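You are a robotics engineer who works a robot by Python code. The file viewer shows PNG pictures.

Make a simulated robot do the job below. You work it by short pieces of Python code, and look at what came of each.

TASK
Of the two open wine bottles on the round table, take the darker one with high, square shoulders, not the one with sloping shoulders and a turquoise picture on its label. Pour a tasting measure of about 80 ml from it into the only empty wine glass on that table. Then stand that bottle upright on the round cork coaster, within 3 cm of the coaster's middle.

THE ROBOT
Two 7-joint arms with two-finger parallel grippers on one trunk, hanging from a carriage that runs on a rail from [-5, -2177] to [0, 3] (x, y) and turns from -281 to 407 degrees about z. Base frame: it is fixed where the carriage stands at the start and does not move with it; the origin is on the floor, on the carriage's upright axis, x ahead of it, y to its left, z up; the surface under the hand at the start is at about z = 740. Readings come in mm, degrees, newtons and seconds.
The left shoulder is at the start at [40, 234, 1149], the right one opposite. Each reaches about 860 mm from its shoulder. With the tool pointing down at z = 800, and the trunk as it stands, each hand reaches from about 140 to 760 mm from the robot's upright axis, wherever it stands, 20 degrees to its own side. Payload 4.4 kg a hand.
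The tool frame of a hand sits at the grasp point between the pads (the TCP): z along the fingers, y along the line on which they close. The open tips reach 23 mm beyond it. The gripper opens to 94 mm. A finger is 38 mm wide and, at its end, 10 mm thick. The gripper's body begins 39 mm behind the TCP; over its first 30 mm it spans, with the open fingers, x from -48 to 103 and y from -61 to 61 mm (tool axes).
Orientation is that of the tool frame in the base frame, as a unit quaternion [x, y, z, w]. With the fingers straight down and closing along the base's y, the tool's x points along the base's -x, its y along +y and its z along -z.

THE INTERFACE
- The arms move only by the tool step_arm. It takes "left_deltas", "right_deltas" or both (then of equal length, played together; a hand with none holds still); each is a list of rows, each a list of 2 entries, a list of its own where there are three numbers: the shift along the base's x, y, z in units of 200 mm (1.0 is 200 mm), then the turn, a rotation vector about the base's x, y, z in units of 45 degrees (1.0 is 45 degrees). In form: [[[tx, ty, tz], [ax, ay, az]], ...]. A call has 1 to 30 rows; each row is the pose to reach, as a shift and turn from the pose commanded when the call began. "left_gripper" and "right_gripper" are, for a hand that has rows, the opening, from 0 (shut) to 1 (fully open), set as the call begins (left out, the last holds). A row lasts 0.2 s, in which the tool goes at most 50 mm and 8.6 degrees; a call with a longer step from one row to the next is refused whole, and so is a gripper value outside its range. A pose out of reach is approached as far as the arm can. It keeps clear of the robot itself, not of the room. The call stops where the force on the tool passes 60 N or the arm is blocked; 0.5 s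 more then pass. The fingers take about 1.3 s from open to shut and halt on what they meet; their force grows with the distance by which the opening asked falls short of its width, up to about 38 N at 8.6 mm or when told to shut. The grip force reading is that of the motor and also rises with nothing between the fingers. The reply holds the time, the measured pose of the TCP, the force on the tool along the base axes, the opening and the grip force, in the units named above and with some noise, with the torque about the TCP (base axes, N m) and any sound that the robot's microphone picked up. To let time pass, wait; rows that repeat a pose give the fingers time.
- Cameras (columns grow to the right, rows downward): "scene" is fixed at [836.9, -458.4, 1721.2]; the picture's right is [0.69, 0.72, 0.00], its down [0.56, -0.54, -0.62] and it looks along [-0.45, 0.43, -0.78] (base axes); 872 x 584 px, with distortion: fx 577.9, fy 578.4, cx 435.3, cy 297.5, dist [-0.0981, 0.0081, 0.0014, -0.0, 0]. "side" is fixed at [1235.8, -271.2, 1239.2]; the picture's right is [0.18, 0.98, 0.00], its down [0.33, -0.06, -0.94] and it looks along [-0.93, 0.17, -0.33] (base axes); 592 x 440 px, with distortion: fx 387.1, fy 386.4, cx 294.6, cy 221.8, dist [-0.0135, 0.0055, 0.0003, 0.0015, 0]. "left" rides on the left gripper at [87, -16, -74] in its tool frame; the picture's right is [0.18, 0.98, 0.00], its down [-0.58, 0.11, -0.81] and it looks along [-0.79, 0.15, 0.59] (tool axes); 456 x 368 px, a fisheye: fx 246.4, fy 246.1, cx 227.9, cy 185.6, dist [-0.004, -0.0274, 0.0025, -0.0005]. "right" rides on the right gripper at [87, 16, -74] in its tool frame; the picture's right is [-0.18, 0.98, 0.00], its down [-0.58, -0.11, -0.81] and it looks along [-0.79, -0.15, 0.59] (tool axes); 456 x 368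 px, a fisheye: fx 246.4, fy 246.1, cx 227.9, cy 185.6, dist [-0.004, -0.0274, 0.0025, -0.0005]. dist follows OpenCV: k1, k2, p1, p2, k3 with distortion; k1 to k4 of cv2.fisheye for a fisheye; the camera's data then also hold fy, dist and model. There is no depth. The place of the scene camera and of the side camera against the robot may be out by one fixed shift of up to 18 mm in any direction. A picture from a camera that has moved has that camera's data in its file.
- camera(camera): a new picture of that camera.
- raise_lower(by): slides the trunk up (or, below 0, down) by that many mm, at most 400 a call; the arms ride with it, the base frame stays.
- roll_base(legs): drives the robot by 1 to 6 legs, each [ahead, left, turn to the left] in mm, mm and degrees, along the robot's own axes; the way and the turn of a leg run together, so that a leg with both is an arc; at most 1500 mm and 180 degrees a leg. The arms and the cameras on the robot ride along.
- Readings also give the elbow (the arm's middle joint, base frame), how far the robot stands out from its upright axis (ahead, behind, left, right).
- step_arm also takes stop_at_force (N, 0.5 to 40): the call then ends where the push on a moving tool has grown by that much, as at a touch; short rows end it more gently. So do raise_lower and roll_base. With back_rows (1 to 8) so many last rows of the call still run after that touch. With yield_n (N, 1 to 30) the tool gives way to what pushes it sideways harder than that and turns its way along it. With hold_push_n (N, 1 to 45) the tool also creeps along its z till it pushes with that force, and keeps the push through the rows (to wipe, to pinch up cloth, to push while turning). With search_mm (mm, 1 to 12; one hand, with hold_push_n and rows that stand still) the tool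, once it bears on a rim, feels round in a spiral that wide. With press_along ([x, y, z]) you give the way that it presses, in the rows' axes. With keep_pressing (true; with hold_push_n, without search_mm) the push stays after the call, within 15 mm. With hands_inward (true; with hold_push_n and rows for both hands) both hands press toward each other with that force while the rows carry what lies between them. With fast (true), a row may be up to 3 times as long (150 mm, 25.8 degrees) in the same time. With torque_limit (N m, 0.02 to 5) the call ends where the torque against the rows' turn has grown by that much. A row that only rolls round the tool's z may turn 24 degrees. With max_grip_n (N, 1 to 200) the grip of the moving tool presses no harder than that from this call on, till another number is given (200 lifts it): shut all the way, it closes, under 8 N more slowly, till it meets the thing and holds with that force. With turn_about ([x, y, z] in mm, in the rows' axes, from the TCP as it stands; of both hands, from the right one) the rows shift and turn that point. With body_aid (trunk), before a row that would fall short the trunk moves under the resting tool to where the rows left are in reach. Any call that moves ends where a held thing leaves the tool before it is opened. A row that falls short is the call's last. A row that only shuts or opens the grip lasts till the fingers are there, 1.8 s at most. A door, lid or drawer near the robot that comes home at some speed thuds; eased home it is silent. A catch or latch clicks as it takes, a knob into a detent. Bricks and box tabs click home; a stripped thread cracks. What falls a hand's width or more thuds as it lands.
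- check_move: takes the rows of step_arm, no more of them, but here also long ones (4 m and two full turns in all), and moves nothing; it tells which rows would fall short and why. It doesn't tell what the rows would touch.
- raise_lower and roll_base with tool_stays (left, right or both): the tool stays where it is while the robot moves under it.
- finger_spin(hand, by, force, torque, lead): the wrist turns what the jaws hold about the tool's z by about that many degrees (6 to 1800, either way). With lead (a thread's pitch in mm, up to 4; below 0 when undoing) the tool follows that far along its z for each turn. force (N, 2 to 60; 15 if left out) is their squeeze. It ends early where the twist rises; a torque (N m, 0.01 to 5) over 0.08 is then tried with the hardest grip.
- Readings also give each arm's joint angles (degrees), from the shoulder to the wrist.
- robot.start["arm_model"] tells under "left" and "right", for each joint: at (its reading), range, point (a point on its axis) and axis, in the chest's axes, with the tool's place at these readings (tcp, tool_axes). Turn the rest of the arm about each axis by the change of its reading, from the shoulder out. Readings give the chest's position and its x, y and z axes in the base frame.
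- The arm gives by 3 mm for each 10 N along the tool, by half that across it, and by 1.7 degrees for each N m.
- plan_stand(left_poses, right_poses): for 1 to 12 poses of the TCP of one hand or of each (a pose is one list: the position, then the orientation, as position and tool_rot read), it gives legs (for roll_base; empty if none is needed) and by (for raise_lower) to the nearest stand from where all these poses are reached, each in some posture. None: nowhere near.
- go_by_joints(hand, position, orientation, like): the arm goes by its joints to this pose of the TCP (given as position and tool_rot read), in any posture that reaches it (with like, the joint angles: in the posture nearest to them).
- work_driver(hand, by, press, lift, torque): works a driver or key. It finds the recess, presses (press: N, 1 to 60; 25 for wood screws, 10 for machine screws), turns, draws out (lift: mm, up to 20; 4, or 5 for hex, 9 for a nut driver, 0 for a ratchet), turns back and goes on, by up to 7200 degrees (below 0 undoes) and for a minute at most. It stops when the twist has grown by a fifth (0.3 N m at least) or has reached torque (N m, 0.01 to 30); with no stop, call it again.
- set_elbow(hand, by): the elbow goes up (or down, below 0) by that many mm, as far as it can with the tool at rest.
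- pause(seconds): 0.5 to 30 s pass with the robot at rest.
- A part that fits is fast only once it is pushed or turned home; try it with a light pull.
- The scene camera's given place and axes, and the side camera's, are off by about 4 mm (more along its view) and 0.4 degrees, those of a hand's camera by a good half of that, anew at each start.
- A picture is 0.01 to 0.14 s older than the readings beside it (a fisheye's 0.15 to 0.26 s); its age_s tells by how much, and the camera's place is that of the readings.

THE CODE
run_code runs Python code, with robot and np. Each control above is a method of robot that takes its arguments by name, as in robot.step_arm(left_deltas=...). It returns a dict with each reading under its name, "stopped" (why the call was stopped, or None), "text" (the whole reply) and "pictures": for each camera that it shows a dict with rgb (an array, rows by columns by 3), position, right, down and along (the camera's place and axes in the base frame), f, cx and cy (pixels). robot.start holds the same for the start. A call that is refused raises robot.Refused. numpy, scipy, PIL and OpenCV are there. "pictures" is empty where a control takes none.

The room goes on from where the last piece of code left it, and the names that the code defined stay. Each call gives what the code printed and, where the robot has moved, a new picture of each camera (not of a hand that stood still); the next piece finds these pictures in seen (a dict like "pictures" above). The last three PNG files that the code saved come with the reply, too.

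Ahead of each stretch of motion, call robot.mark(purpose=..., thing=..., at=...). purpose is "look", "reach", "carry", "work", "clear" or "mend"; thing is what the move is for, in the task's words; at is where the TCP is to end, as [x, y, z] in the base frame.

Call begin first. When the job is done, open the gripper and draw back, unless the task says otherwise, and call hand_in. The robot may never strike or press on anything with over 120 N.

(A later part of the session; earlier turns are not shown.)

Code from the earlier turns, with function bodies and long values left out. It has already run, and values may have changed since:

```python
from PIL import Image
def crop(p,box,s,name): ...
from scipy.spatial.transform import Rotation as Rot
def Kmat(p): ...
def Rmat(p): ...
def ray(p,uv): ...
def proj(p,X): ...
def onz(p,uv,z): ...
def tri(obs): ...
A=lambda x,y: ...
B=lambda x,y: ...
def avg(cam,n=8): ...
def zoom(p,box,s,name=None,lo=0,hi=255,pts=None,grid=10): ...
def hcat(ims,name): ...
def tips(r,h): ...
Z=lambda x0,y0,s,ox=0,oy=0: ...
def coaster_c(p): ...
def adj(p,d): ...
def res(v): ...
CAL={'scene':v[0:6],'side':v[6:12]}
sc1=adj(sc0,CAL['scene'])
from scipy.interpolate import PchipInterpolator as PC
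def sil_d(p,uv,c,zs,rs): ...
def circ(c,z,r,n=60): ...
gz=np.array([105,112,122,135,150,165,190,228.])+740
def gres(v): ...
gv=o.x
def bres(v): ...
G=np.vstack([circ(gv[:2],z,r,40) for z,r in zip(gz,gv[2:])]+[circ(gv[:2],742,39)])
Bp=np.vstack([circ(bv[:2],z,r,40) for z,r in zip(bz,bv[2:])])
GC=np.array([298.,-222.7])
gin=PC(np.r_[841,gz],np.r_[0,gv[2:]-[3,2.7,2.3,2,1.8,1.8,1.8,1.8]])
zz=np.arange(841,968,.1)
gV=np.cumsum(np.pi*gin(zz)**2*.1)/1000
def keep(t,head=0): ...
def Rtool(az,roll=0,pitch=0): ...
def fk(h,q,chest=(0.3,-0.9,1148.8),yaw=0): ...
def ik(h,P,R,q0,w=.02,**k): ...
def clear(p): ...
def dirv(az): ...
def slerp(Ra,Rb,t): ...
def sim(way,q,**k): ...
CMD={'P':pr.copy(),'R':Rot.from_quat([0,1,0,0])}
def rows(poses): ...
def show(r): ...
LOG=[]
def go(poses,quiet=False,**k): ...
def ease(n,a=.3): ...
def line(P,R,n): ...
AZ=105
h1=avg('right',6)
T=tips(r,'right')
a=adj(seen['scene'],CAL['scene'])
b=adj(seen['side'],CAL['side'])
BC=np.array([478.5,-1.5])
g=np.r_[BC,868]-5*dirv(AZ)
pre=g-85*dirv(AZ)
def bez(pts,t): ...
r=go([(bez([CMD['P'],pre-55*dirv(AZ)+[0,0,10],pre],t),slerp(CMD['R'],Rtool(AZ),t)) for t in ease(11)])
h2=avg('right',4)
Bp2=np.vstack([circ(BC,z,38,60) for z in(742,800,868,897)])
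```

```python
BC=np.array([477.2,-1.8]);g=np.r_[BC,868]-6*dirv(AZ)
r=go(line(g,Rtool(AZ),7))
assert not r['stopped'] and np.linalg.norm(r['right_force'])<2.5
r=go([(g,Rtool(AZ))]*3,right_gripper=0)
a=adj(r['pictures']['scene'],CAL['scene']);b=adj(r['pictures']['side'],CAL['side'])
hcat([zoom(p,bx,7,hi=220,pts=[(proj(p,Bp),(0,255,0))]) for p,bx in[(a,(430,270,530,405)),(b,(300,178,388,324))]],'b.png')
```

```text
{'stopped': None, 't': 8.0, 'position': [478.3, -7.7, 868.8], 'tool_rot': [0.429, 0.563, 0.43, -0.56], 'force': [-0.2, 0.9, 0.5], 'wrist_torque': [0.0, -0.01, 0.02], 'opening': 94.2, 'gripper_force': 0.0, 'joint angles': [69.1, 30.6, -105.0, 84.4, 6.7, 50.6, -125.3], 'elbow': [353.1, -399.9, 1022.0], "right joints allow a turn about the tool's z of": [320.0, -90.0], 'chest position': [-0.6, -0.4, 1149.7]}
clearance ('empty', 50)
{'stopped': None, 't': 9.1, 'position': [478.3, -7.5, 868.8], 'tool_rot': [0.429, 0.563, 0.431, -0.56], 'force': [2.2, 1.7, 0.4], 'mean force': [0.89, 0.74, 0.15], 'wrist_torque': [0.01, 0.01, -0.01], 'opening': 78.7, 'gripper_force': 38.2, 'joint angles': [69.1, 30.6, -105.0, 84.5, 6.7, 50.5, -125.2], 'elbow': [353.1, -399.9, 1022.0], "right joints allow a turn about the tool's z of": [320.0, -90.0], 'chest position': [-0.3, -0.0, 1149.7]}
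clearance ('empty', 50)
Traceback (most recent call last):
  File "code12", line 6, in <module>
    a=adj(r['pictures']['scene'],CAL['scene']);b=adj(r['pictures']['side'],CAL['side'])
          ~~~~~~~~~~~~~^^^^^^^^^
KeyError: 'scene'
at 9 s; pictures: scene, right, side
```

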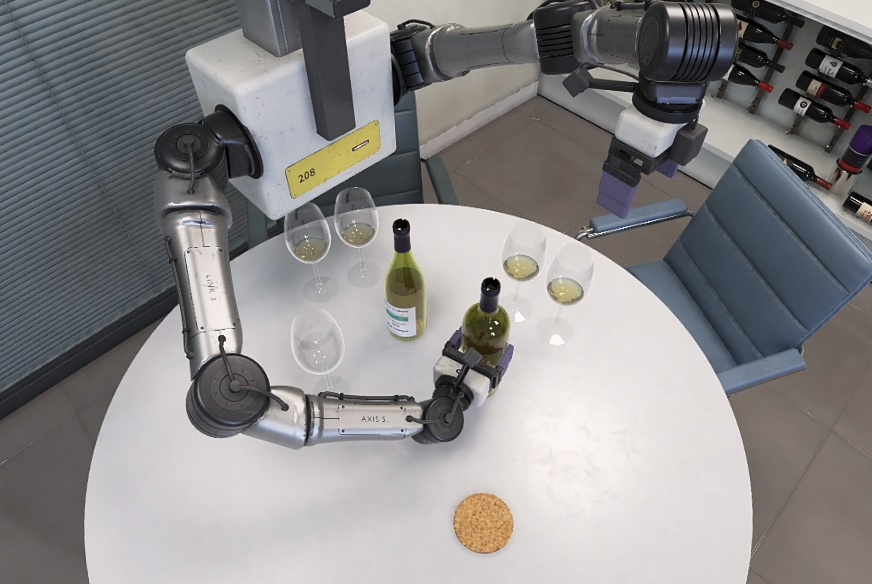

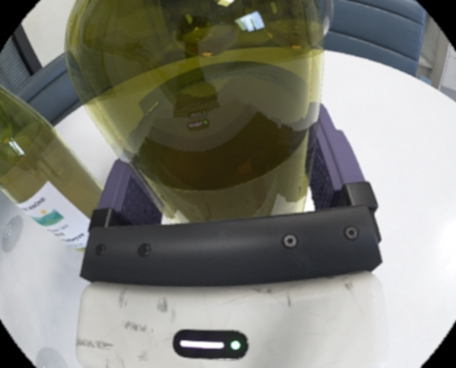

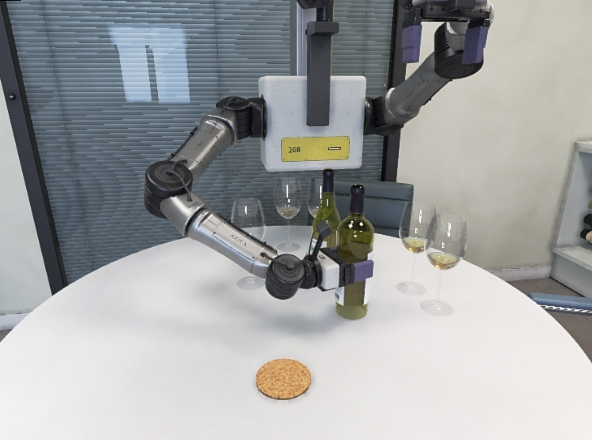

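```python
h3=avg('right',6);r_grasp=LOG[-1]
MO=np.array([172.5,0,6.]);PAZ=35
def pose(tilt,back,z,lat=0,paz=None):
    paz=PAZ if paz is None else paz
    R=Rtool(paz,tilt);M=np.r_[GC,z]+back*dirv(paz-90)+lat*dirv(paz);return (M-R.apply(MO),R)
hs=np.r_[np.arange(2,300,6.),301];bout=PC([0,185,200,212,222,230,240,280,292,299,301],[38.5,39.6,39.6,36.6,31,21,15,13.7,15,13.5,12])
BT=np.vstack([circ((0,0),h-128.8,float(bout(h)),24) for h in hs])[:,[2,0,1]]+[0,0,6]
gzz=np.linspace(845,968,60);gprof=np.r_[np.c_[PC(gz,gv[2:])(gzz),gzz],[[39,743],[5,800]]]
def bclear(P,R):
    X=P+R.apply(BT);q=np.c_[np.linalg.norm(X[:,:2]-GC,axis=1),X[:,2]]
    return round(float(np.min(np.linalg.norm(q[:,None]-gprof,axis=2))),1)
end=np.array([452,-335,935.])
path=[]
for t in ease(20):
    s=np.clip((t-.12)/.88,0,1)
    path.append((bez([g,g+[0,0,85],[530,-90,935],[520,-270,935],end],t),Rtool(AZ+(45-AZ)*s**1.5)))
q=np.array(LOG[-1]['right_joint angles'])
for P,R in path:
    q,e=ik('right',P,R,q);print(P.round(),clear(fk('right',q)[0]),bclear(P,R),end='; ')
print(robot.check_move(right_deltas=rows(path+[pose(55,20,1045),pose(90,5,995)]))['text'])
robot.mark(purpose='carry',thing='darker wine bottle, to the empty wine glass',at=[float(x) for x in pose(55,20,1045)[0]])
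r=go(path)
def view(r,n=3,extra=None):
    a=adj(avg('scene',n),CAL['scene']);b=adj(avg('side',n),CAL['side'])
    R=Rot.from_quat(r['right_tool_rot']);X=np.array(r['right_position'])+R.apply(BT.reshape(-1,24,3)[[0,33,40,48,50]].reshape(-1,3));ims=[]
    for p in(a,b):
        u=proj(p,np.r_[X,G]);bx=tuple(int(x) for x in np.r_[np.maximum(u.min(0)-8,0),u.max(0)+8]);ims.append(zoom(p,bx,4,hi=230,pts=[(proj(p,X),(0,255,0)),(proj(p,circ(GC,968,33.3,30)),(255,0,0))],grid=20))
    hcat(ims,'v.png');return a,b
a,b=view(r)
```

```text
[479.  -8. 870.] ('empty', 51) 200.4; [479.  -8. 876.] ('empty', 52) 200.3; [480.  -9. 885.] ('empty', 53) 199.8; [481. -12. 895.] ('empty', 57) 198.4; [484. -19. 906.] ('empty', 61) 195.4; [489. -30. 917.] ('empty', 67) 190.0; [494. -48. 925.] ('empty', 73) 181.9; [499. -70. 930.] ('empty', 79) 171.9; [504. -96. 934.] ('empty', 86) 160.8; [ 507. -125.  935.] ('empty', 93) 149.3; [ 508. -156.  936.] ('empty', 101) 138.5; [ 506. -189.  936.] ('empty', 99) 129.3; [ 502. -223.  936.] ('empty', 97) 121.9; [ 494. -255.  935.] ('empty', 95) 116.7; [ 485. -284.  935.] ('empty', 95) 113.8; [ 475. -305.  935.] ('empty', 94) 112.0; [ 466. -319.  935.] ('empty', 94) 110.5; [ 458. -328.  935.] ('empty', 93) 109.1; [ 454. -333.  935.] ('empty', 92) 108.1; [ 452. -335.  935.] ('empty', 91) 107.7; every row is in reach
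{'stopped': None, 't': 14.2, 'position': [451.9, -334.3, 934.6], 'tool_rot': [0.653, 0.271, 0.654, -0.27], 'force': [-0.2, -0.3, -10.5], 'wrist_torque': [-0.01, 0.03, -0.02], 'opening': 78.7, 'gripper_force': 37.7, 'joint angles': [46.2, 82.7, -81.3, 116.1, 54.7, 28.8, -168.3], 'elbow': [100.4, -600.2, 1099.2], "right joints allow a turn about the tool's z of": [340.0, 0.0], 'chest position': [-1.1, 0.1, 1149.2]}
clearance ('empty', 91)
at 14 s; pictures: scene, right, side, v.png
```

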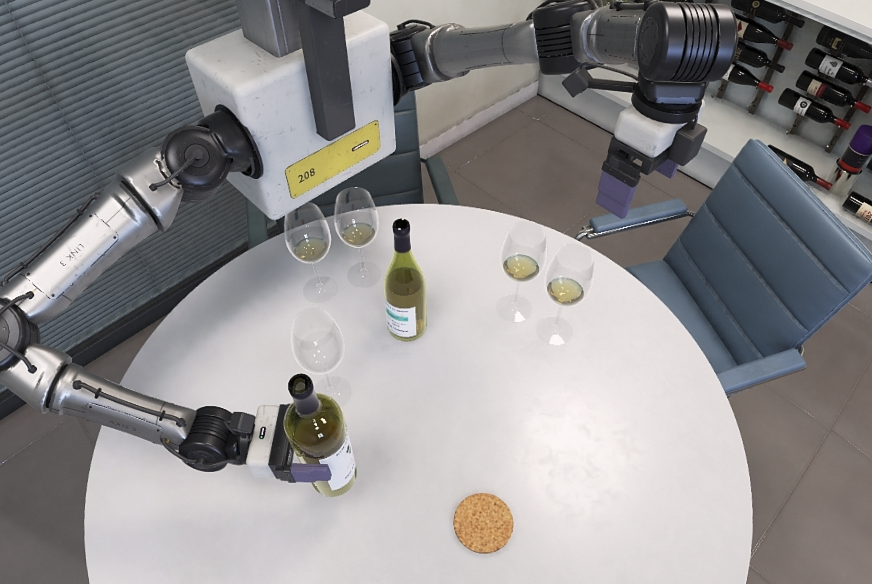

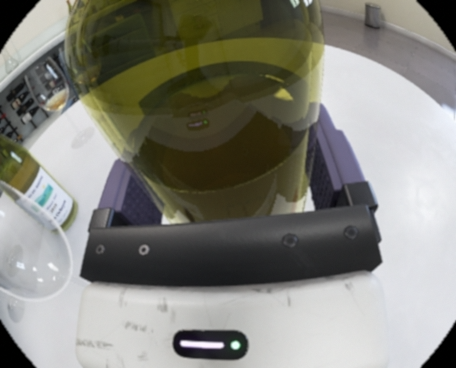

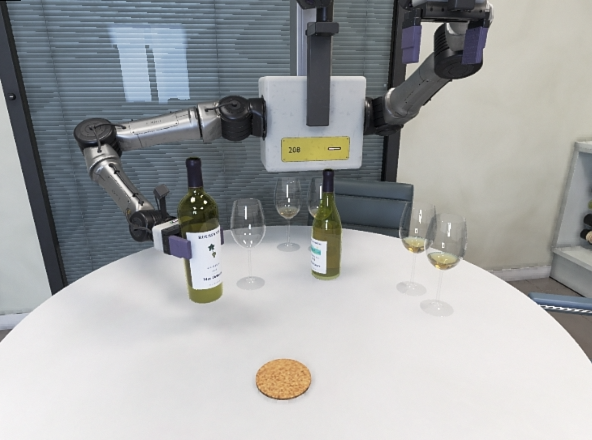

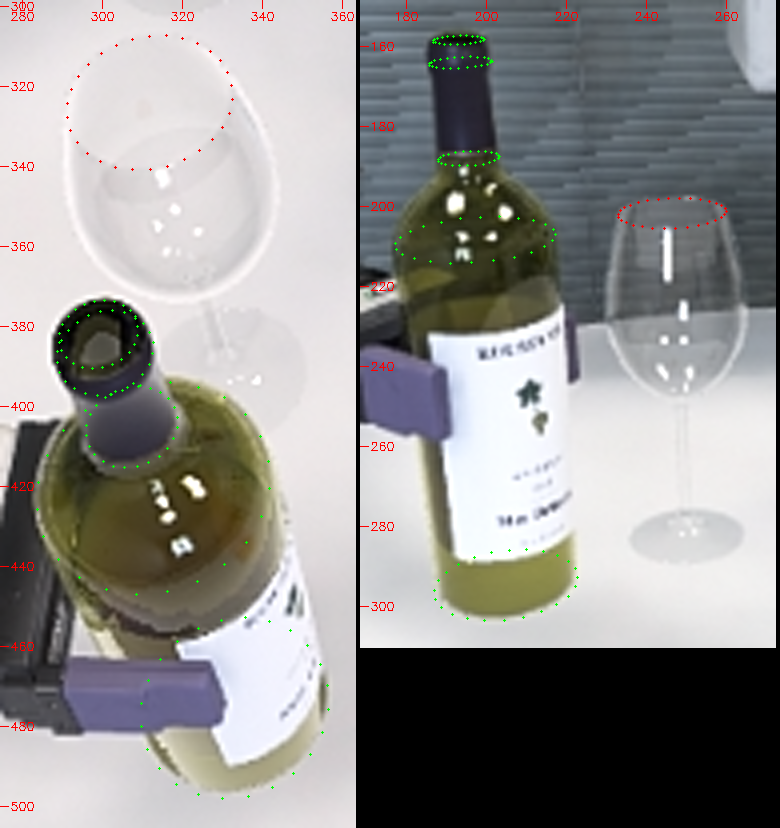

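```python
h4=avg('right',6);a4,b4,r4=a,b,LOG[-1]
for paz in(35,40,45):
    Pe,Re=pose(62,15,1030,paz=paz)
    path=line(Pe,Re,16)+[pose(t,8,z,paz=paz) for t,z in((70,1012),(78,1001),(84,997),(90,995),(95,995))]
    print(paz,robot.check_move(right_deltas=rows(path))['text'],[bclear(*p) for p in path])
    q=np.array(LOG[-1]['right_joint angles'])
    for i,(P,R) in enumerate(path):
        q,e=ik('right',P,R,q)
        if i%3==0:print('  ',q.round(),fk('right',q)[0][3].round(),clear(fk('right',q)[0]))
    P,R=pose(85,8,997,paz=paz);X=P+R.apply(BT)
    globals()['im%d'%paz]=zoom(sc1,(260,295,400,470),4,pts=[(proj(sc1,X),(0,160,0)),(proj(sc1,circ(GC,876.3,37.3)),(255,0,0))])
hcat([im35,im40,im45],'a.png')
```

```text
35 every row is in reach [107.7, 107.4, 106.7, 105.0, 99.5, 90.8, 82.5, 74.1, 66.1, 58.5, 50.9, 44.8, 40.4, 36.8, 33.2, 32.0, 18.9, 13.5, 12.5, 13.4, 15.4]
   [  46.   83.  -81.  116.   55.   29. -169.] [  99. -603. 1099.] ('empty', 91)
   [   4.   81.  -36.  118.   47.   23. -172.] [  71. -603. 1077.] ('empty', 87)
   [ -24.   74.   -2.  122.   28.   16. -172.] [  25. -595. 1040.] ('empty', 81)
   [ -33.   67.   10.  125.    9.   12. -172.] [ -11. -583. 1015.] ('empty', 75)
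   [ -38.   62.   16.  127.   -8.   12. -172.] [ -40. -569.  996.] ('empty', 71)
   [ -39.   60.   18.  128.  -14.   12. -172.] [ -50. -563.  989.] ('empty', 70)
   [ -39.   60.   23.  128.  -32.   13. -172.] [ -48. -565.  992.] ('empty', 83)
40 every row is in reach [107.7, 107.6, 107.1, 105.6, 100.3, 91.7, 83.5, 75.2, 67.2, 59.4, 51.7, 45.5, 40.8, 36.9, 33.3, 32.0, 18.9, 13.5, 12.5, 13.4, 15.4]
   [  46.   83.  -81.  116.   55.   29. -169.] [  99. -603. 1099.] ('empty', 91)
   [  10.   82.  -43.  118.   47.   24. -172.] [  76. -603. 1080.] ('empty', 88)
   [ -19.   75.   -8.  120.   28.   18. -172.] [  37. -596. 1045.] ('empty', 82)
   [ -29.   70.    4.  122.    9.   16. -172.] [   6. -587. 1022.] ('empty', 76)
   [ -33.   65.   11.  124.   -7.   15. -172.] [ -18. -576. 1003.] ('empty', 72)
   [ -34.   63.   13.  125.  -12.   16. -172.] [ -26. -572.  996.] ('empty', 70)
   [ -33.   62.   19.  126.  -31.   17. -172.] [ -26. -570.  991.] ('empty', 83)
45 every row is in reach [107.7, 107.7, 107.4, 106.0, 100.8, 92.4, 84.3, 75.9, 67.9, 60.2, 52.3, 45.9, 41.0, 37.0, 33.3, 32.0, 18.9, 13.5, 12.5, 13.4, 15.4]
   [  46.   83.  -81.  116.   55.   29. -169.] [  99. -603. 1099.] ('empty', 91)
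   [  17.   82.  -50.  117.   48.   26. -172.] [  81. -603. 1083.] ('empty', 88)
   [ -13.   77.  -15.  119.   29.   21. -172.] [  49. -598. 1051.] ('empty', 83)
   [ -23.   72.   -2.  120.   10.   19. -172.] [  24. -591. 1028.] ('empty', 77)
   [ -27.   67.    5.  122.   -6.   19. -172.] [   4. -582. 1009.] ('empty', 72)
   [ -28.   66.    7.  122.  -11.   20. -172.] [  -2. -579. 1002.] ('empty', 70)
   [ -26.   63.   13.  123.  -30.   22. -172.] [  -4. -573.  990.] ('empty', 83)
at 14 s; pictures: scene, side, a.png
```

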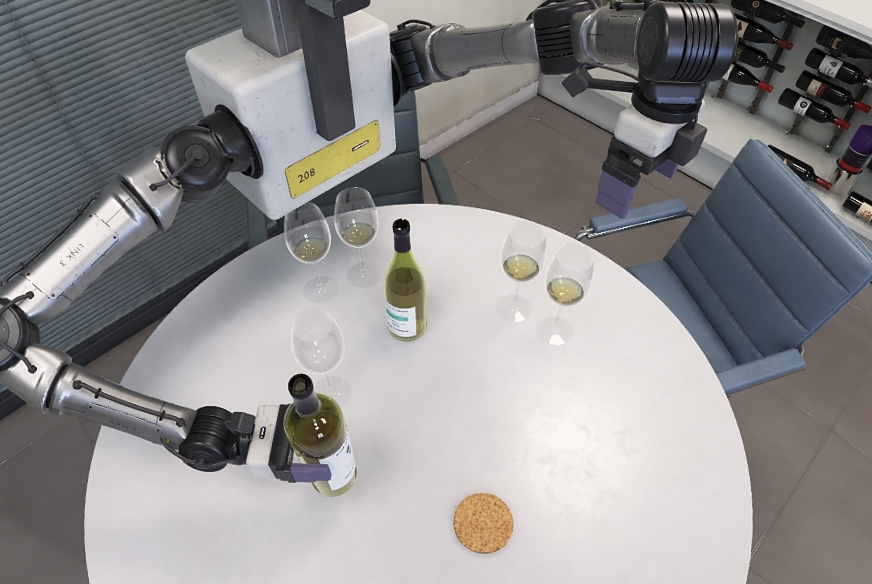

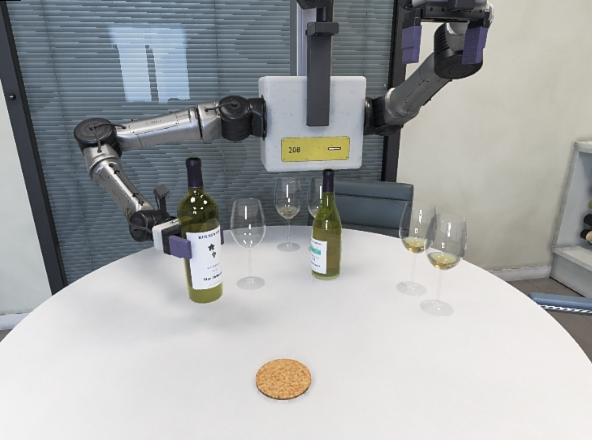

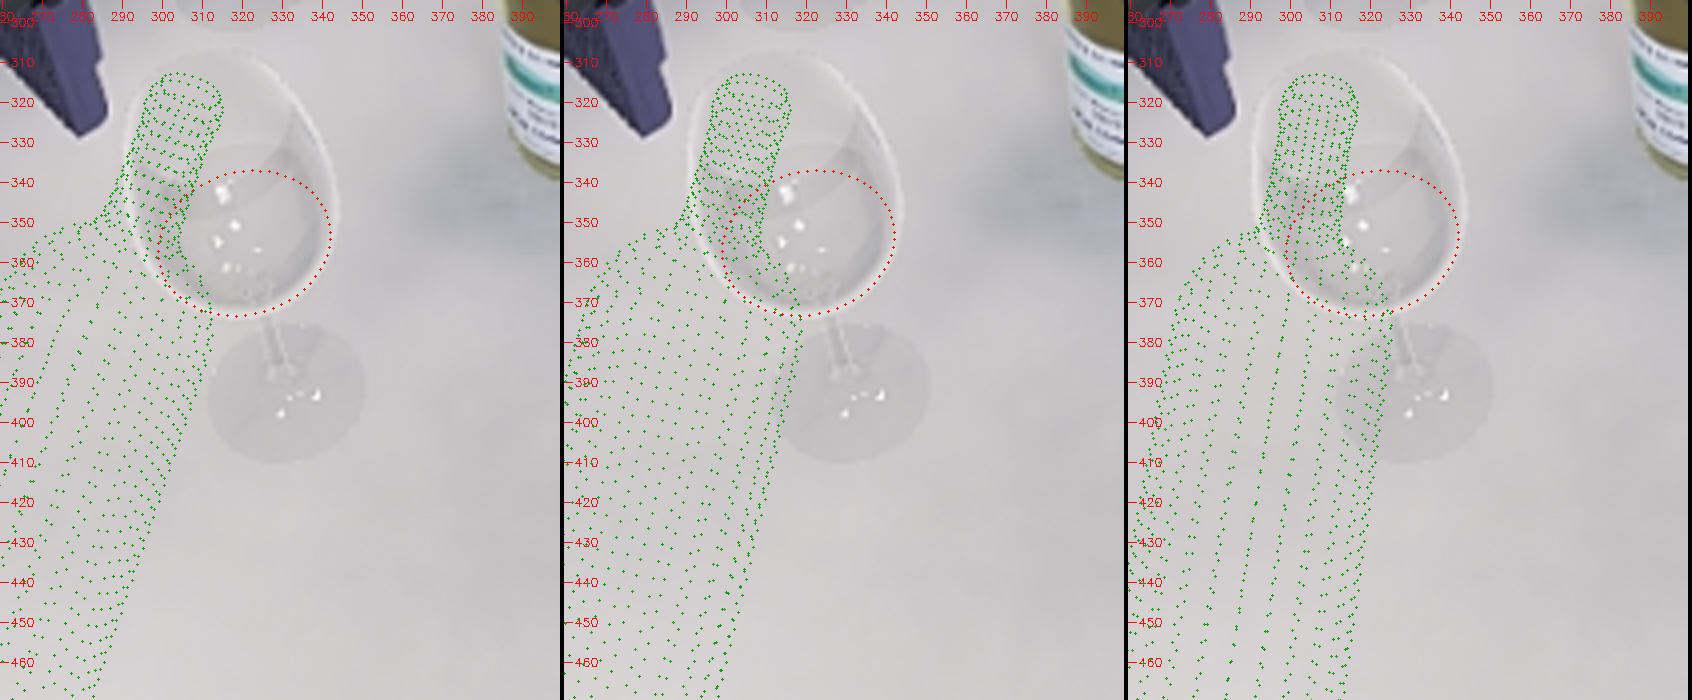

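```python
PAZ=40
def state(r):
    R=Rot.from_quat(r['right_tool_rot']);P=np.array(r['right_position']);M=P+R.apply(MO)-np.r_[GC,0]
    return dict(t=r['t'],tilt=round(float(np.degrees(np.arccos(R.apply([1,0,0])[2]))),2),back=round(float(M@dirv(PAZ-90)),1),lat=round(float(M@dirv(PAZ)),1),z=round(float(M[2]),1),gap=bclear(P,R),F=r.get('right_mean force'),T=r['right_wrist_torque'])
robot.mark(purpose='work',thing='pour about 80 ml from the darker bottle into the empty wine glass',at=[float(x) for x in pose(86,8,997)[0]])
r=go(line(*pose(62,15,1030),22));print(state(r))
r=robot.pause(seconds=1.5);print({k:v for k,v in r.items() if 'force' in k or 'torque' in k});print(state(r))
a,b=view(r)
```

```text
{'stopped': None, 't': 19.0, 'position': [401.6, -354.6, 948.7], 'tool_rot': [0.445, 0.549, 0.695, 0.132], 'force': [-0.4, -0.9, -9.3], 'wrist_torque': [0.13, 0.25, -0.03], 'opening': 78.5, 'gripper_force': 37.9, 'joint angles': [-33.7, 62.2, 13.6, 124.6, -16.1, 16.4, -168.3], 'elbow': [-26.7, -569.5, 991.4], "right joints allow a turn about the tool's z of": [360.0, -50.0], 'chest position': [-1.8, 1.1, 1150.1]}
clearance ('empty', 69)
{'t': 19.0, 'tilt': 61.73, 'back': 15.7, 'lat': -0.1, 'z': 1030.4, 'gap': 32.5, 'F': None, 'T': [0.13, 0.25, -0.03]}
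{'left_force': [0.3, 0.5, 0.4], 'left_mean force': [-0.34, 0.05, -0.05], 'left_wrist_torque': [0.0, -0.02, 0.03], 'left_gripper_force': 0.0, 'right_force': [-0.8, -0.5, -10.5], 'right_mean force': [-0.11, -0.03, -10.3], 'right_wrist_torque': [0.19, 0.2, -0.01], 'right_gripper_force': 38.2}
{'t': 20.5, 'tilt': 61.69, 'back': 15.7, 'lat': 0.5, 'z': 1030.4, 'gap': 32.5, 'F': [-0.11, -0.03, -10.3], 'T': [0.19, 0.2, -0.01]}
at 20 s; pictures: scene, right, side, v.png
```

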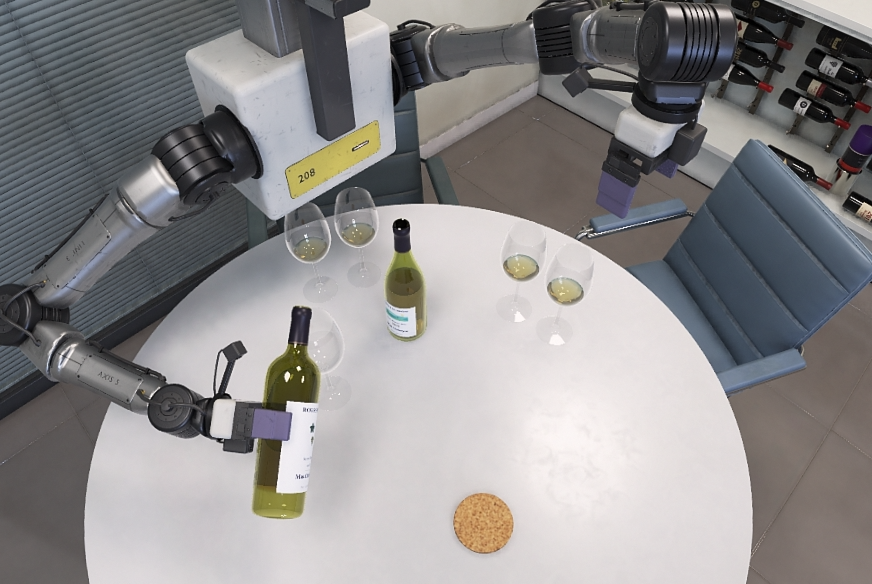

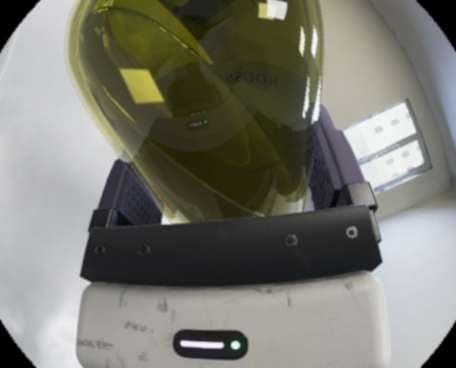

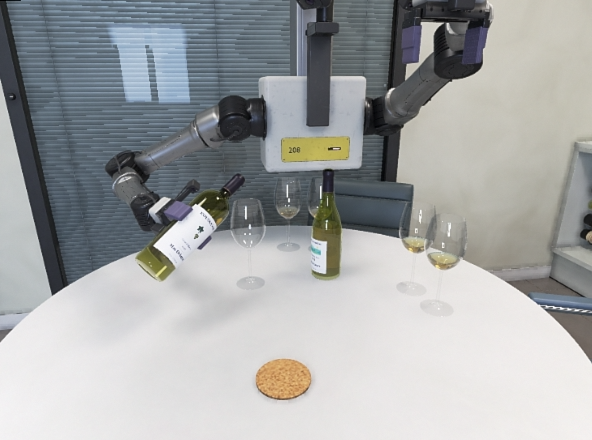

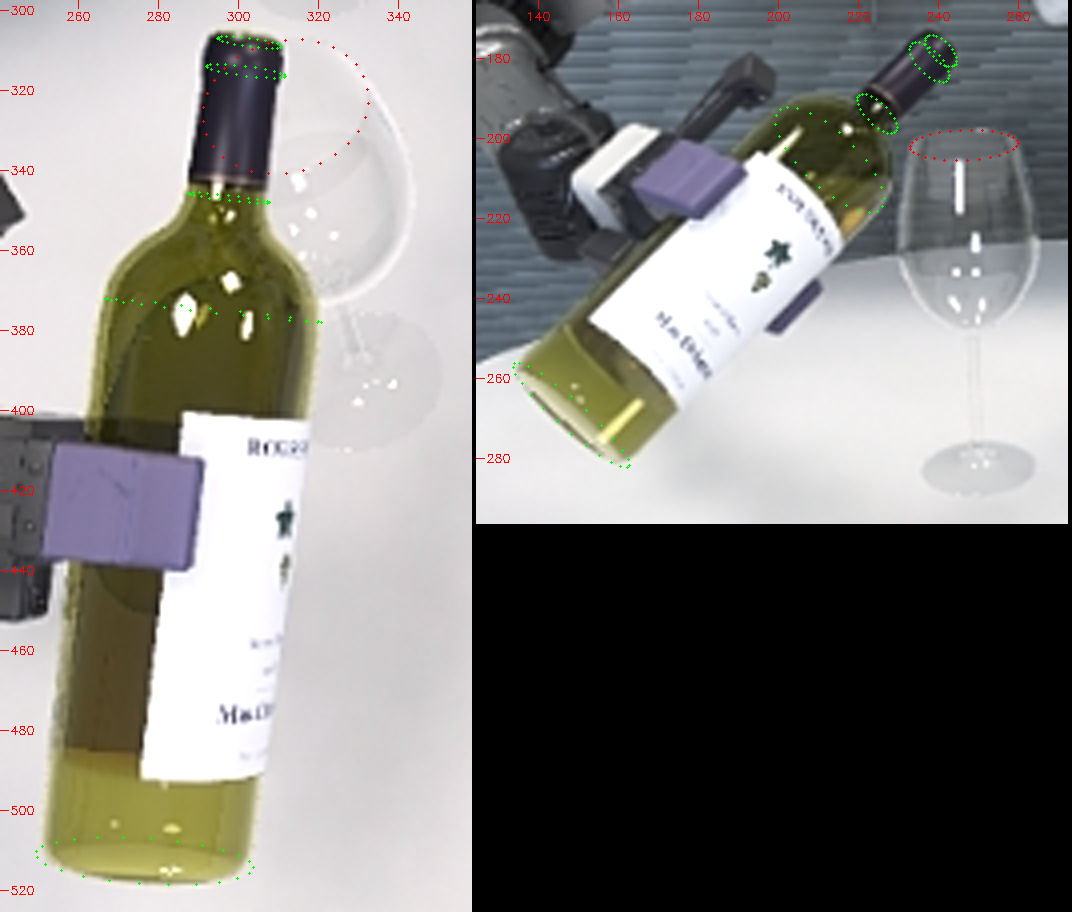

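```python
def tp(t): return pose(t,float(np.interp(t,[62,72,90],[15,8,8])),float(PC([62,70,78,84,92],[1030,1013,1002,997.5,995])(t)))
TILT=62
def tilt_to(t,n,hold=0,eased=True):
    global TILT
    s=ease(n) if eased else np.arange(1,n+1)/n
    r=go([tp(TILT+(t-TILT)*x) for x in s]+[tp(t)]*hold,quiet=True);TILT=t;print(t,state(r),r['right_joint angles']);return r
def gview(a,b,name='g.png',levels=(876.3,)):
    L=np.vstack([circ(gv[:2],z,float(gin(z)),24) for z in levels])
    hcat([zoom(a,(275,298,355,385),9,pts=[(proj(a,L),(255,0,0))]),zoom(b,(205,175,275,256),10,pts=[(proj(b,L),(255,0,0))])],name)
def snap(n=1): return adj(avg('scene',n),CAL['scene']),adj(avg('side',n),CAL['side'])
r=tilt_to(77,12)
a,b=snap();gview(a,b)
```

```text
77 {'t': 23.3, 'tilt': 76.88, 'back': 7.3, 'lat': -0.9, 'z': 1003.0, 'gap': 14.5, 'F': None, 'T': [0.16, 0.21, 0.03]} [-29.3, 55.3, 17.9, 124.8, -46.0, 21.2, -153.5]
at 23 s; pictures: scene, right, side, g.png
```

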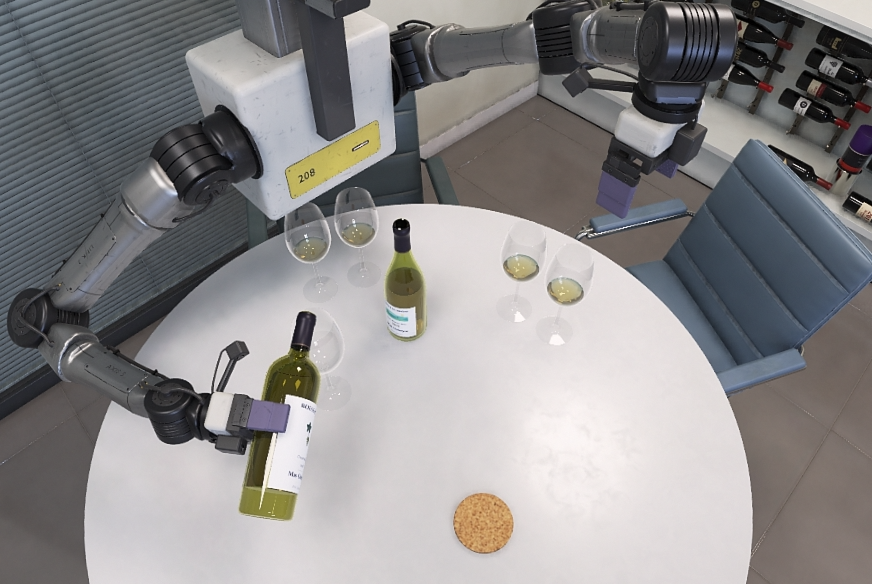

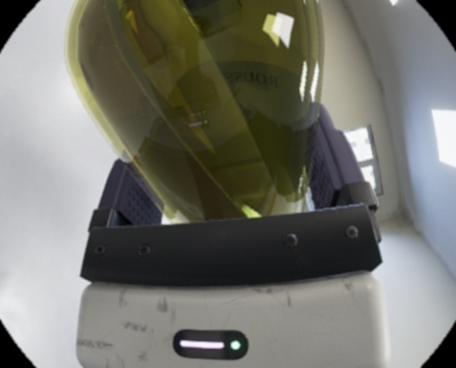

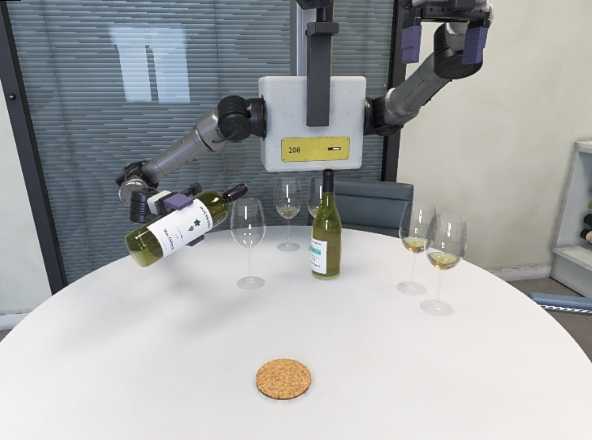

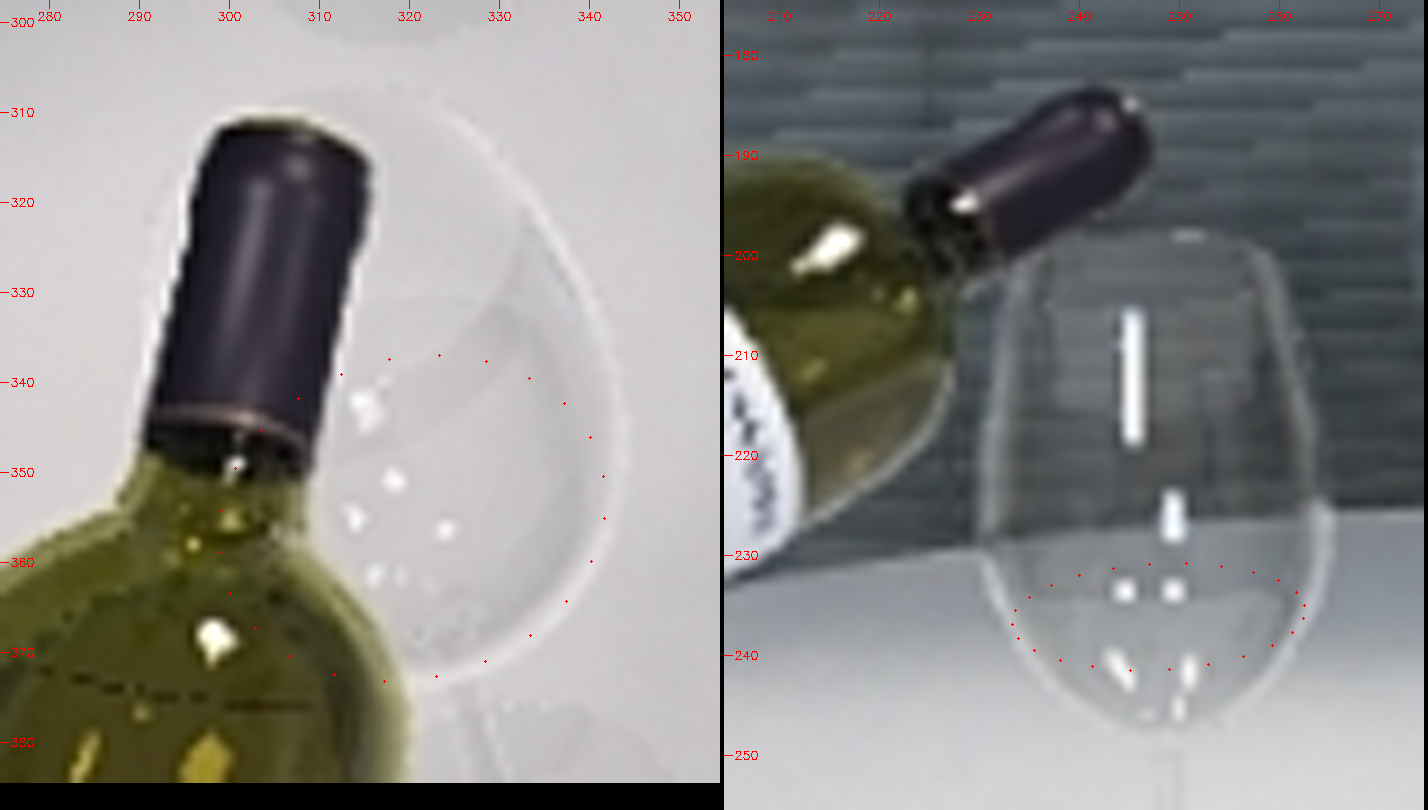

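```python
a77,b77=snap(3)
def yel(p): f=p['f32'];return (f[...,0]+f[...,1])/2-f[...,2]
def wet(a,b):
    return int(((yel(a)-yel(a77))[325:375,321:345]>10).sum()),int(((yel(b)-yel(b77))[205:251,234:265]>10).sum())
for t,n in((80.5,6),(82,4),(83,4),(84,4),(84.8,4),(85.6,4)):
    r=tilt_to(t,n,eased=False);a,b=snap();w=wet(a,b);print(w)
    if r['stopped'] or max(w)>4:break
gview(a,b)
```

```text
80.5 {'t': 24.8, 'tilt': 80.3, 'back': 8.4, 'lat': -0.3, 'z': 1000.2, 'gap': 13.9, 'F': None, 'T': [0.14, 0.22, 0.0]} [-27.7, 53.4, 19.3, 124.9, -51.8, 23.8, -150.7]
(0, 0)
82 {'t': 27.3, 'tilt': 81.97, 'back': 6.9, 'lat': -0.9, 'z': 999.5, 'gap': 13.8, 'F': None, 'T': [0.17, 0.15, 0.01]} [-27.7, 53.8, 19.7, 125.2, -52.5, 23.7, -151.1]
(0, 0)
83 {'t': 29.1, 'tilt': 82.67, 'back': 7.1, 'lat': -1.2, 'z': 998.0, 'gap': 12.7, 'F': None, 'T': [0.13, 0.19, 0.0]} [-27.7, 53.9, 19.9, 125.4, -52.8, 23.7, -151.4]
(0, 0)
84 {'t': 30.8, 'tilt': 83.94, 'back': 6.5, 'lat': -1.1, 'z': 997.7, 'gap': 13.0, 'F': None, 'T': [0.11, 0.17, 0.0]} [-27.7, 54.0, 20.2, 125.5, -53.2, 23.8, -151.7]
(0, 0)
84.8 {'t': 32.3, 'tilt': 84.7, 'back': 6.6, 'lat': -0.1, 'z': 997.3, 'gap': 13.0, 'F': None, 'T': [0.16, 0.21, 0.01]} [-27.7, 54.1, 20.5, 125.7, -53.5, 23.8, -151.9]
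(0, 0)
85.6 {'t': 33.7, 'tilt': 85.31, 'back': 7.5, 'lat': -1.3, 'z': 997.3, 'gap': 13.4, 'F': None, 'T': [0.13, 0.23, -0.01]} [-27.6, 54.3, 20.6, 125.7, -53.7, 23.8, -152.0]
(10, 0)
at 35 s; pictures: scene, right, side, g.png
```

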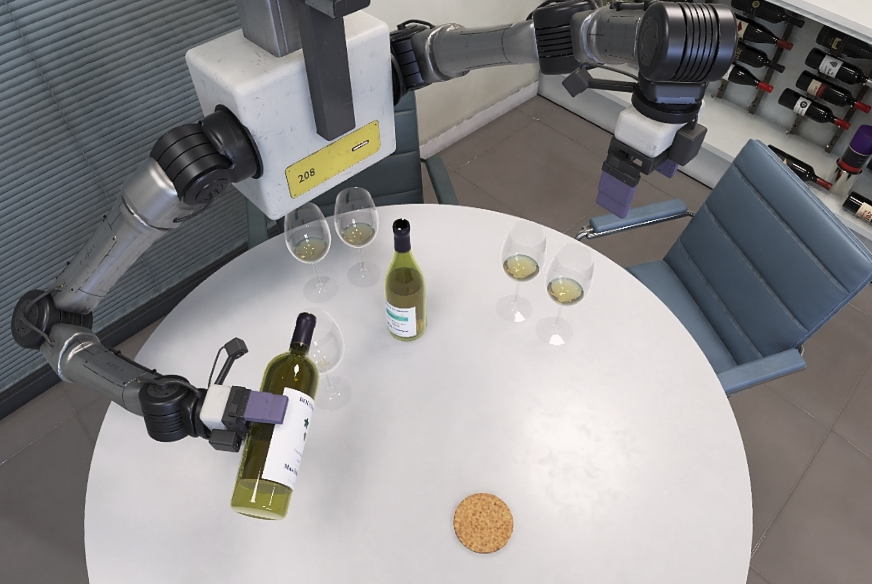

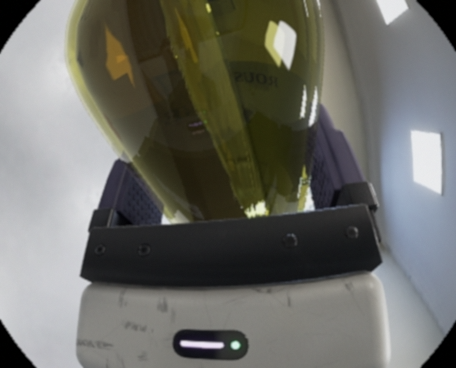

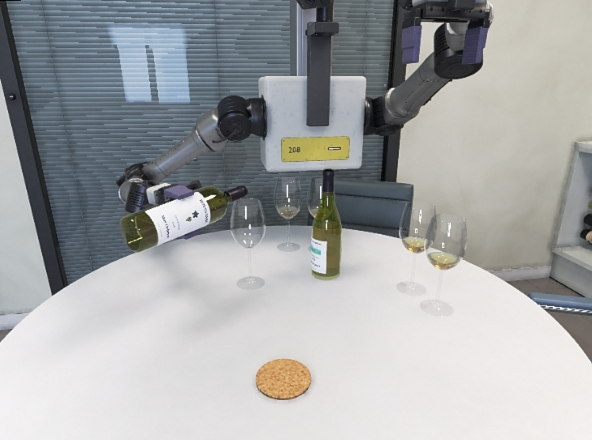

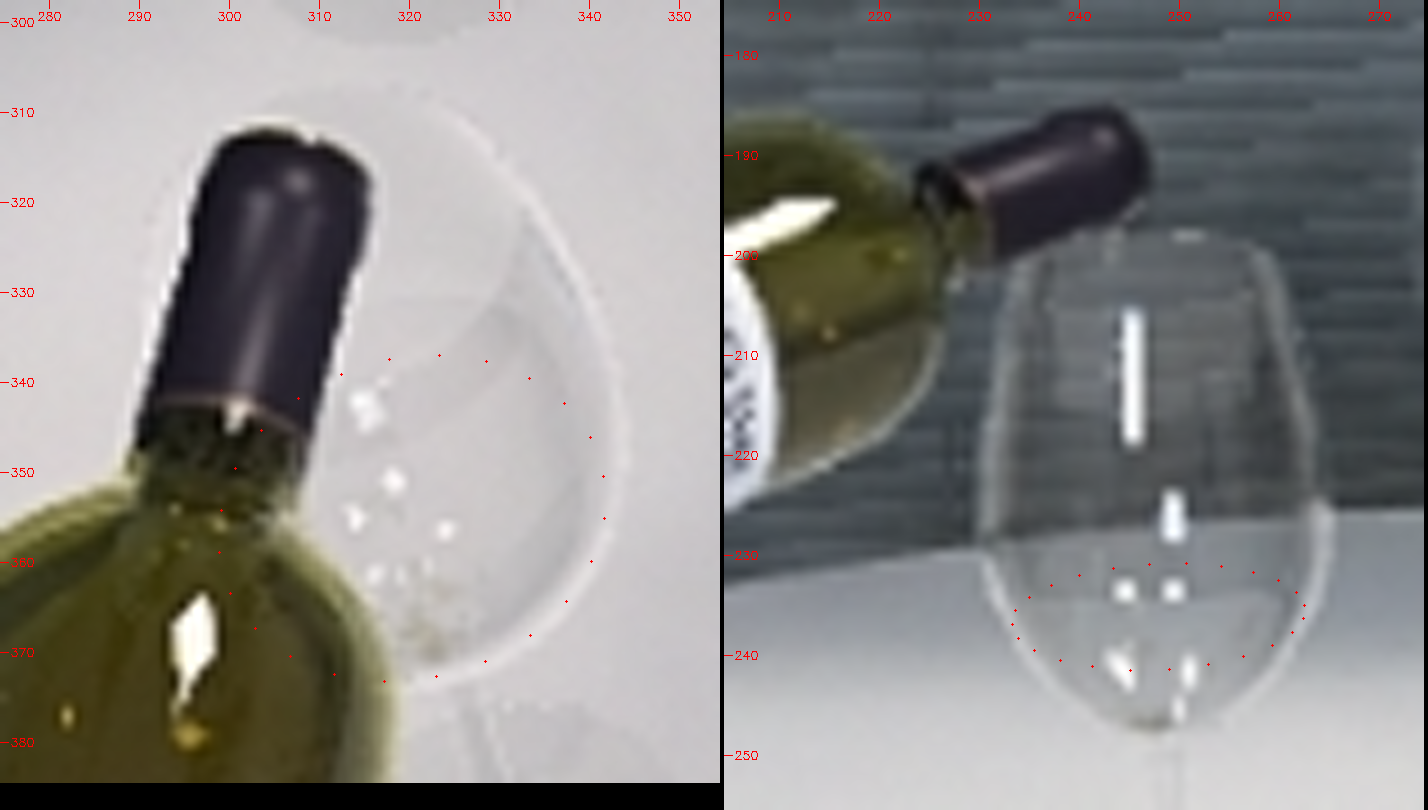

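```python
r=tilt_to(86.9,4,eased=False)
def zmap(p,box):
    x0,y0,x1,y1=box;U,V=np.meshgrid(np.arange(x0,x1),np.arange(y0,y1));d=ray(p,np.c_[U.ravel(),V.ravel()])
    zs=np.arange(841,905,.2);t=(zs[None]-p['position'][2])/d[:,2:3]
    rad=np.hypot(p['position'][0]+t*d[:,:1]-gv[0],p['position'][1]+t*d[:,1:2]-gv[1]);ins=rad<gin(zs)[None]
    return U.ravel(),V.ravel(),np.where(ins.any(1),zs[ins.argmax(1)],np.nan)
ZM=[zmap(a77,(319,315,346,368)),zmap(b77,(230,218,267,250))]
def level(a,b,ret=False):
    out=[];prof=[]
    for p,p0,(U,V,Zp) in zip((a,b),(a77,b77),ZM):
        ok=np.isfinite(Zp);U,V,Zp=U[ok],V[ok],Zp[ok];f=p['f32'][V,U];f0=p0['f32'][V,U]
        gain=np.median((f/f0)[Zp>893],axis=0);D=np.linalg.norm(f/gain-f0,axis=1);m=np.clip((D-4)/12,0,1)
        zs=np.arange(841,895,.2);cost=[np.sum(np.abs(m-np.clip((z-Zp)/2+.5,0,1))) for z in zs];z=zs[np.argmin(cost)]
        out.append((round(float(z),1),round(float(np.interp(z,zz,gV)),1)))
    return out
HIST=[]
for i in range(4):
    a,b=snap();L=level(a,b);HIST.append((a,b));print(L)
    if max(L[0][1],L[1][1])>25:break
gview(a,b,levels=(L[0][0],876.3))
```

```text
86.9 {'t': 39.5, 'tilt': 86.84, 'back': 7.7, 'lat': -0.4, 'z': 995.8, 'gap': 12.8, 'F': None, 'T': [0.12, 0.2, 0.05]} [-27.2, 54.3, 20.8, 125.8, -54.3, 24.0, -152.6]
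[(853.8, 10.9), (859.0, 21.5)]
[(861.4, 27.5), (865.0, 37.8)]
at 42 s; pictures: scene, right, side, g.png
```

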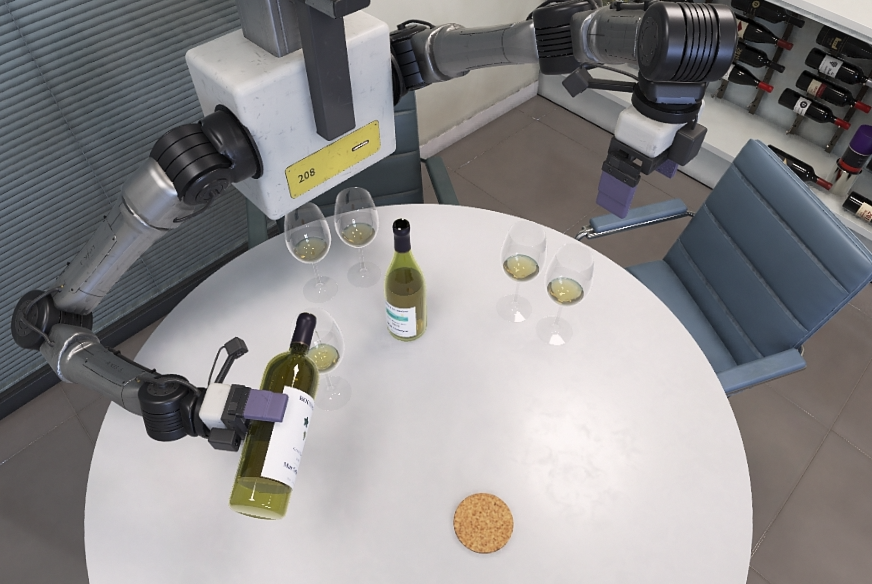

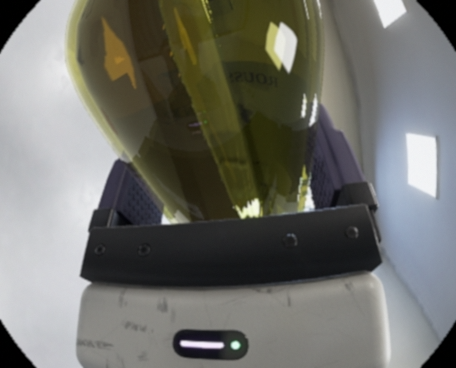

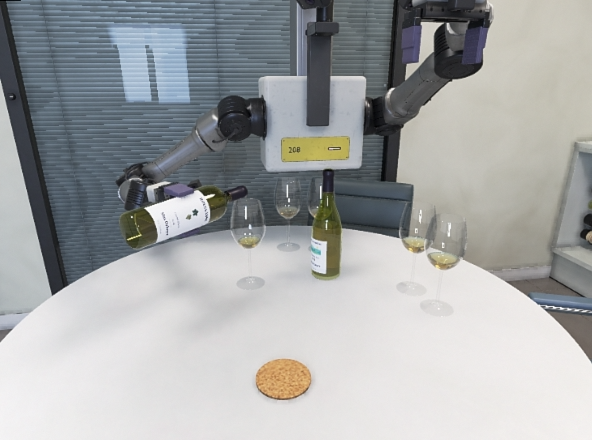

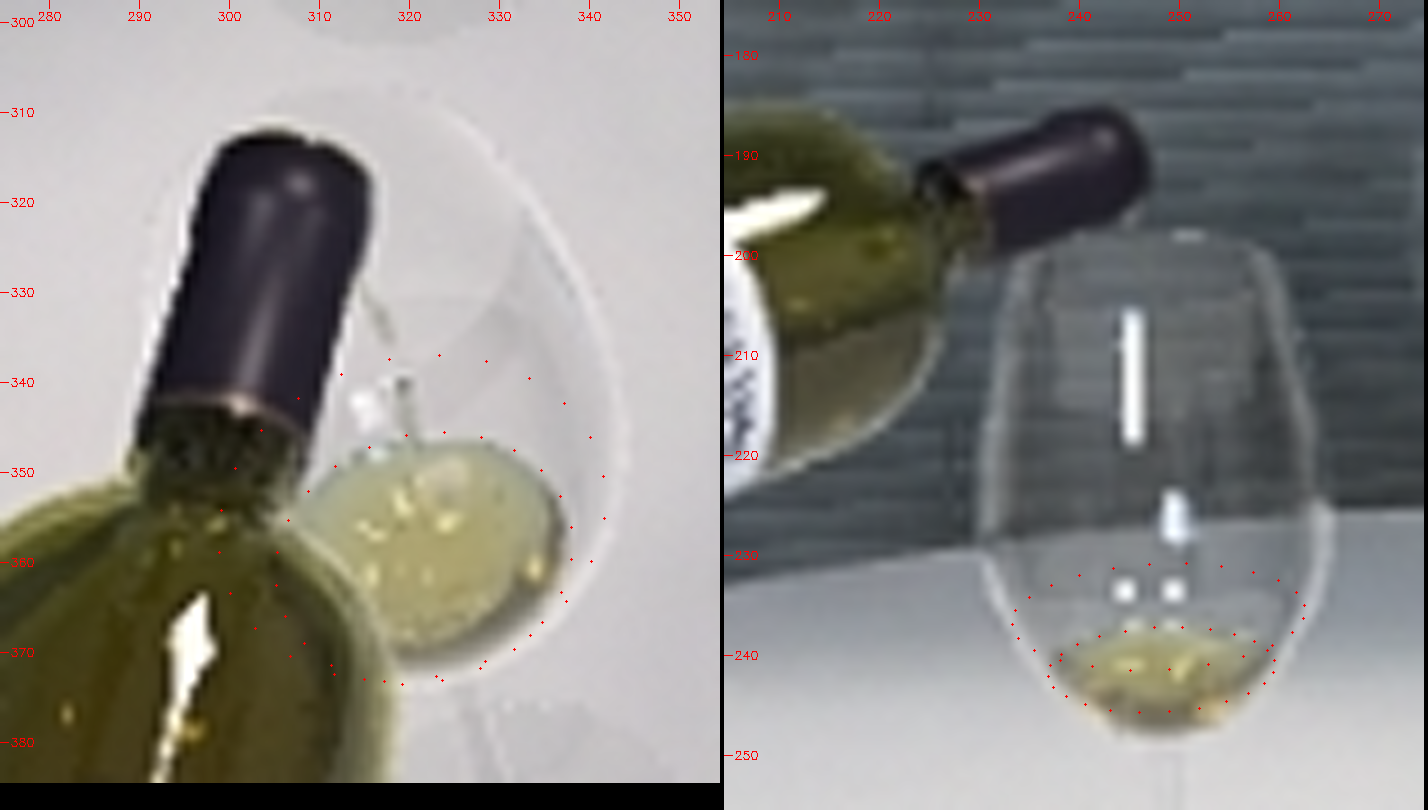

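```python
def fromseen(c):
    p=dict(seen[c]);p['f32']=p['rgb'].astype(float);return adj(p,CAL[c]) if c in CAL else p
a,b,h5=fromseen('scene'),fromseen('side'),fromseen('right');HIST.append((a,b));print(level(a,b))
Image.fromarray(np.vstack([np.hstack([zoom(x,(300,335,348,378),11) for x,y in HIST]),np.hstack([zoom(y,(224,224,272,254),11) for x,y in HIST])])).save('a.png')
def toolcirc(r,x,rad,n=80):
    return np.array(r['right_position'])+Rot.from_quat(r['right_tool_rot']).apply(circ((0,6),x,rad,n)[:,[2,0,1]])
hcat([zoom(h4,(60,0,340,240),3,hi=160,pts=[(proj(h4,toolcirc(r4,28,36)),(255,0,0)),(proj(h4,toolcirc(r4,28,39.5)),(0,255,0))],grid=20),zoom(h5,(60,0,340,240),3,hi=140,grid=20)],'b.png')
```

```text
[(866.0, 40.9), (867.2, 44.8)]
at 42 s; pictures: a.png, b.png
```

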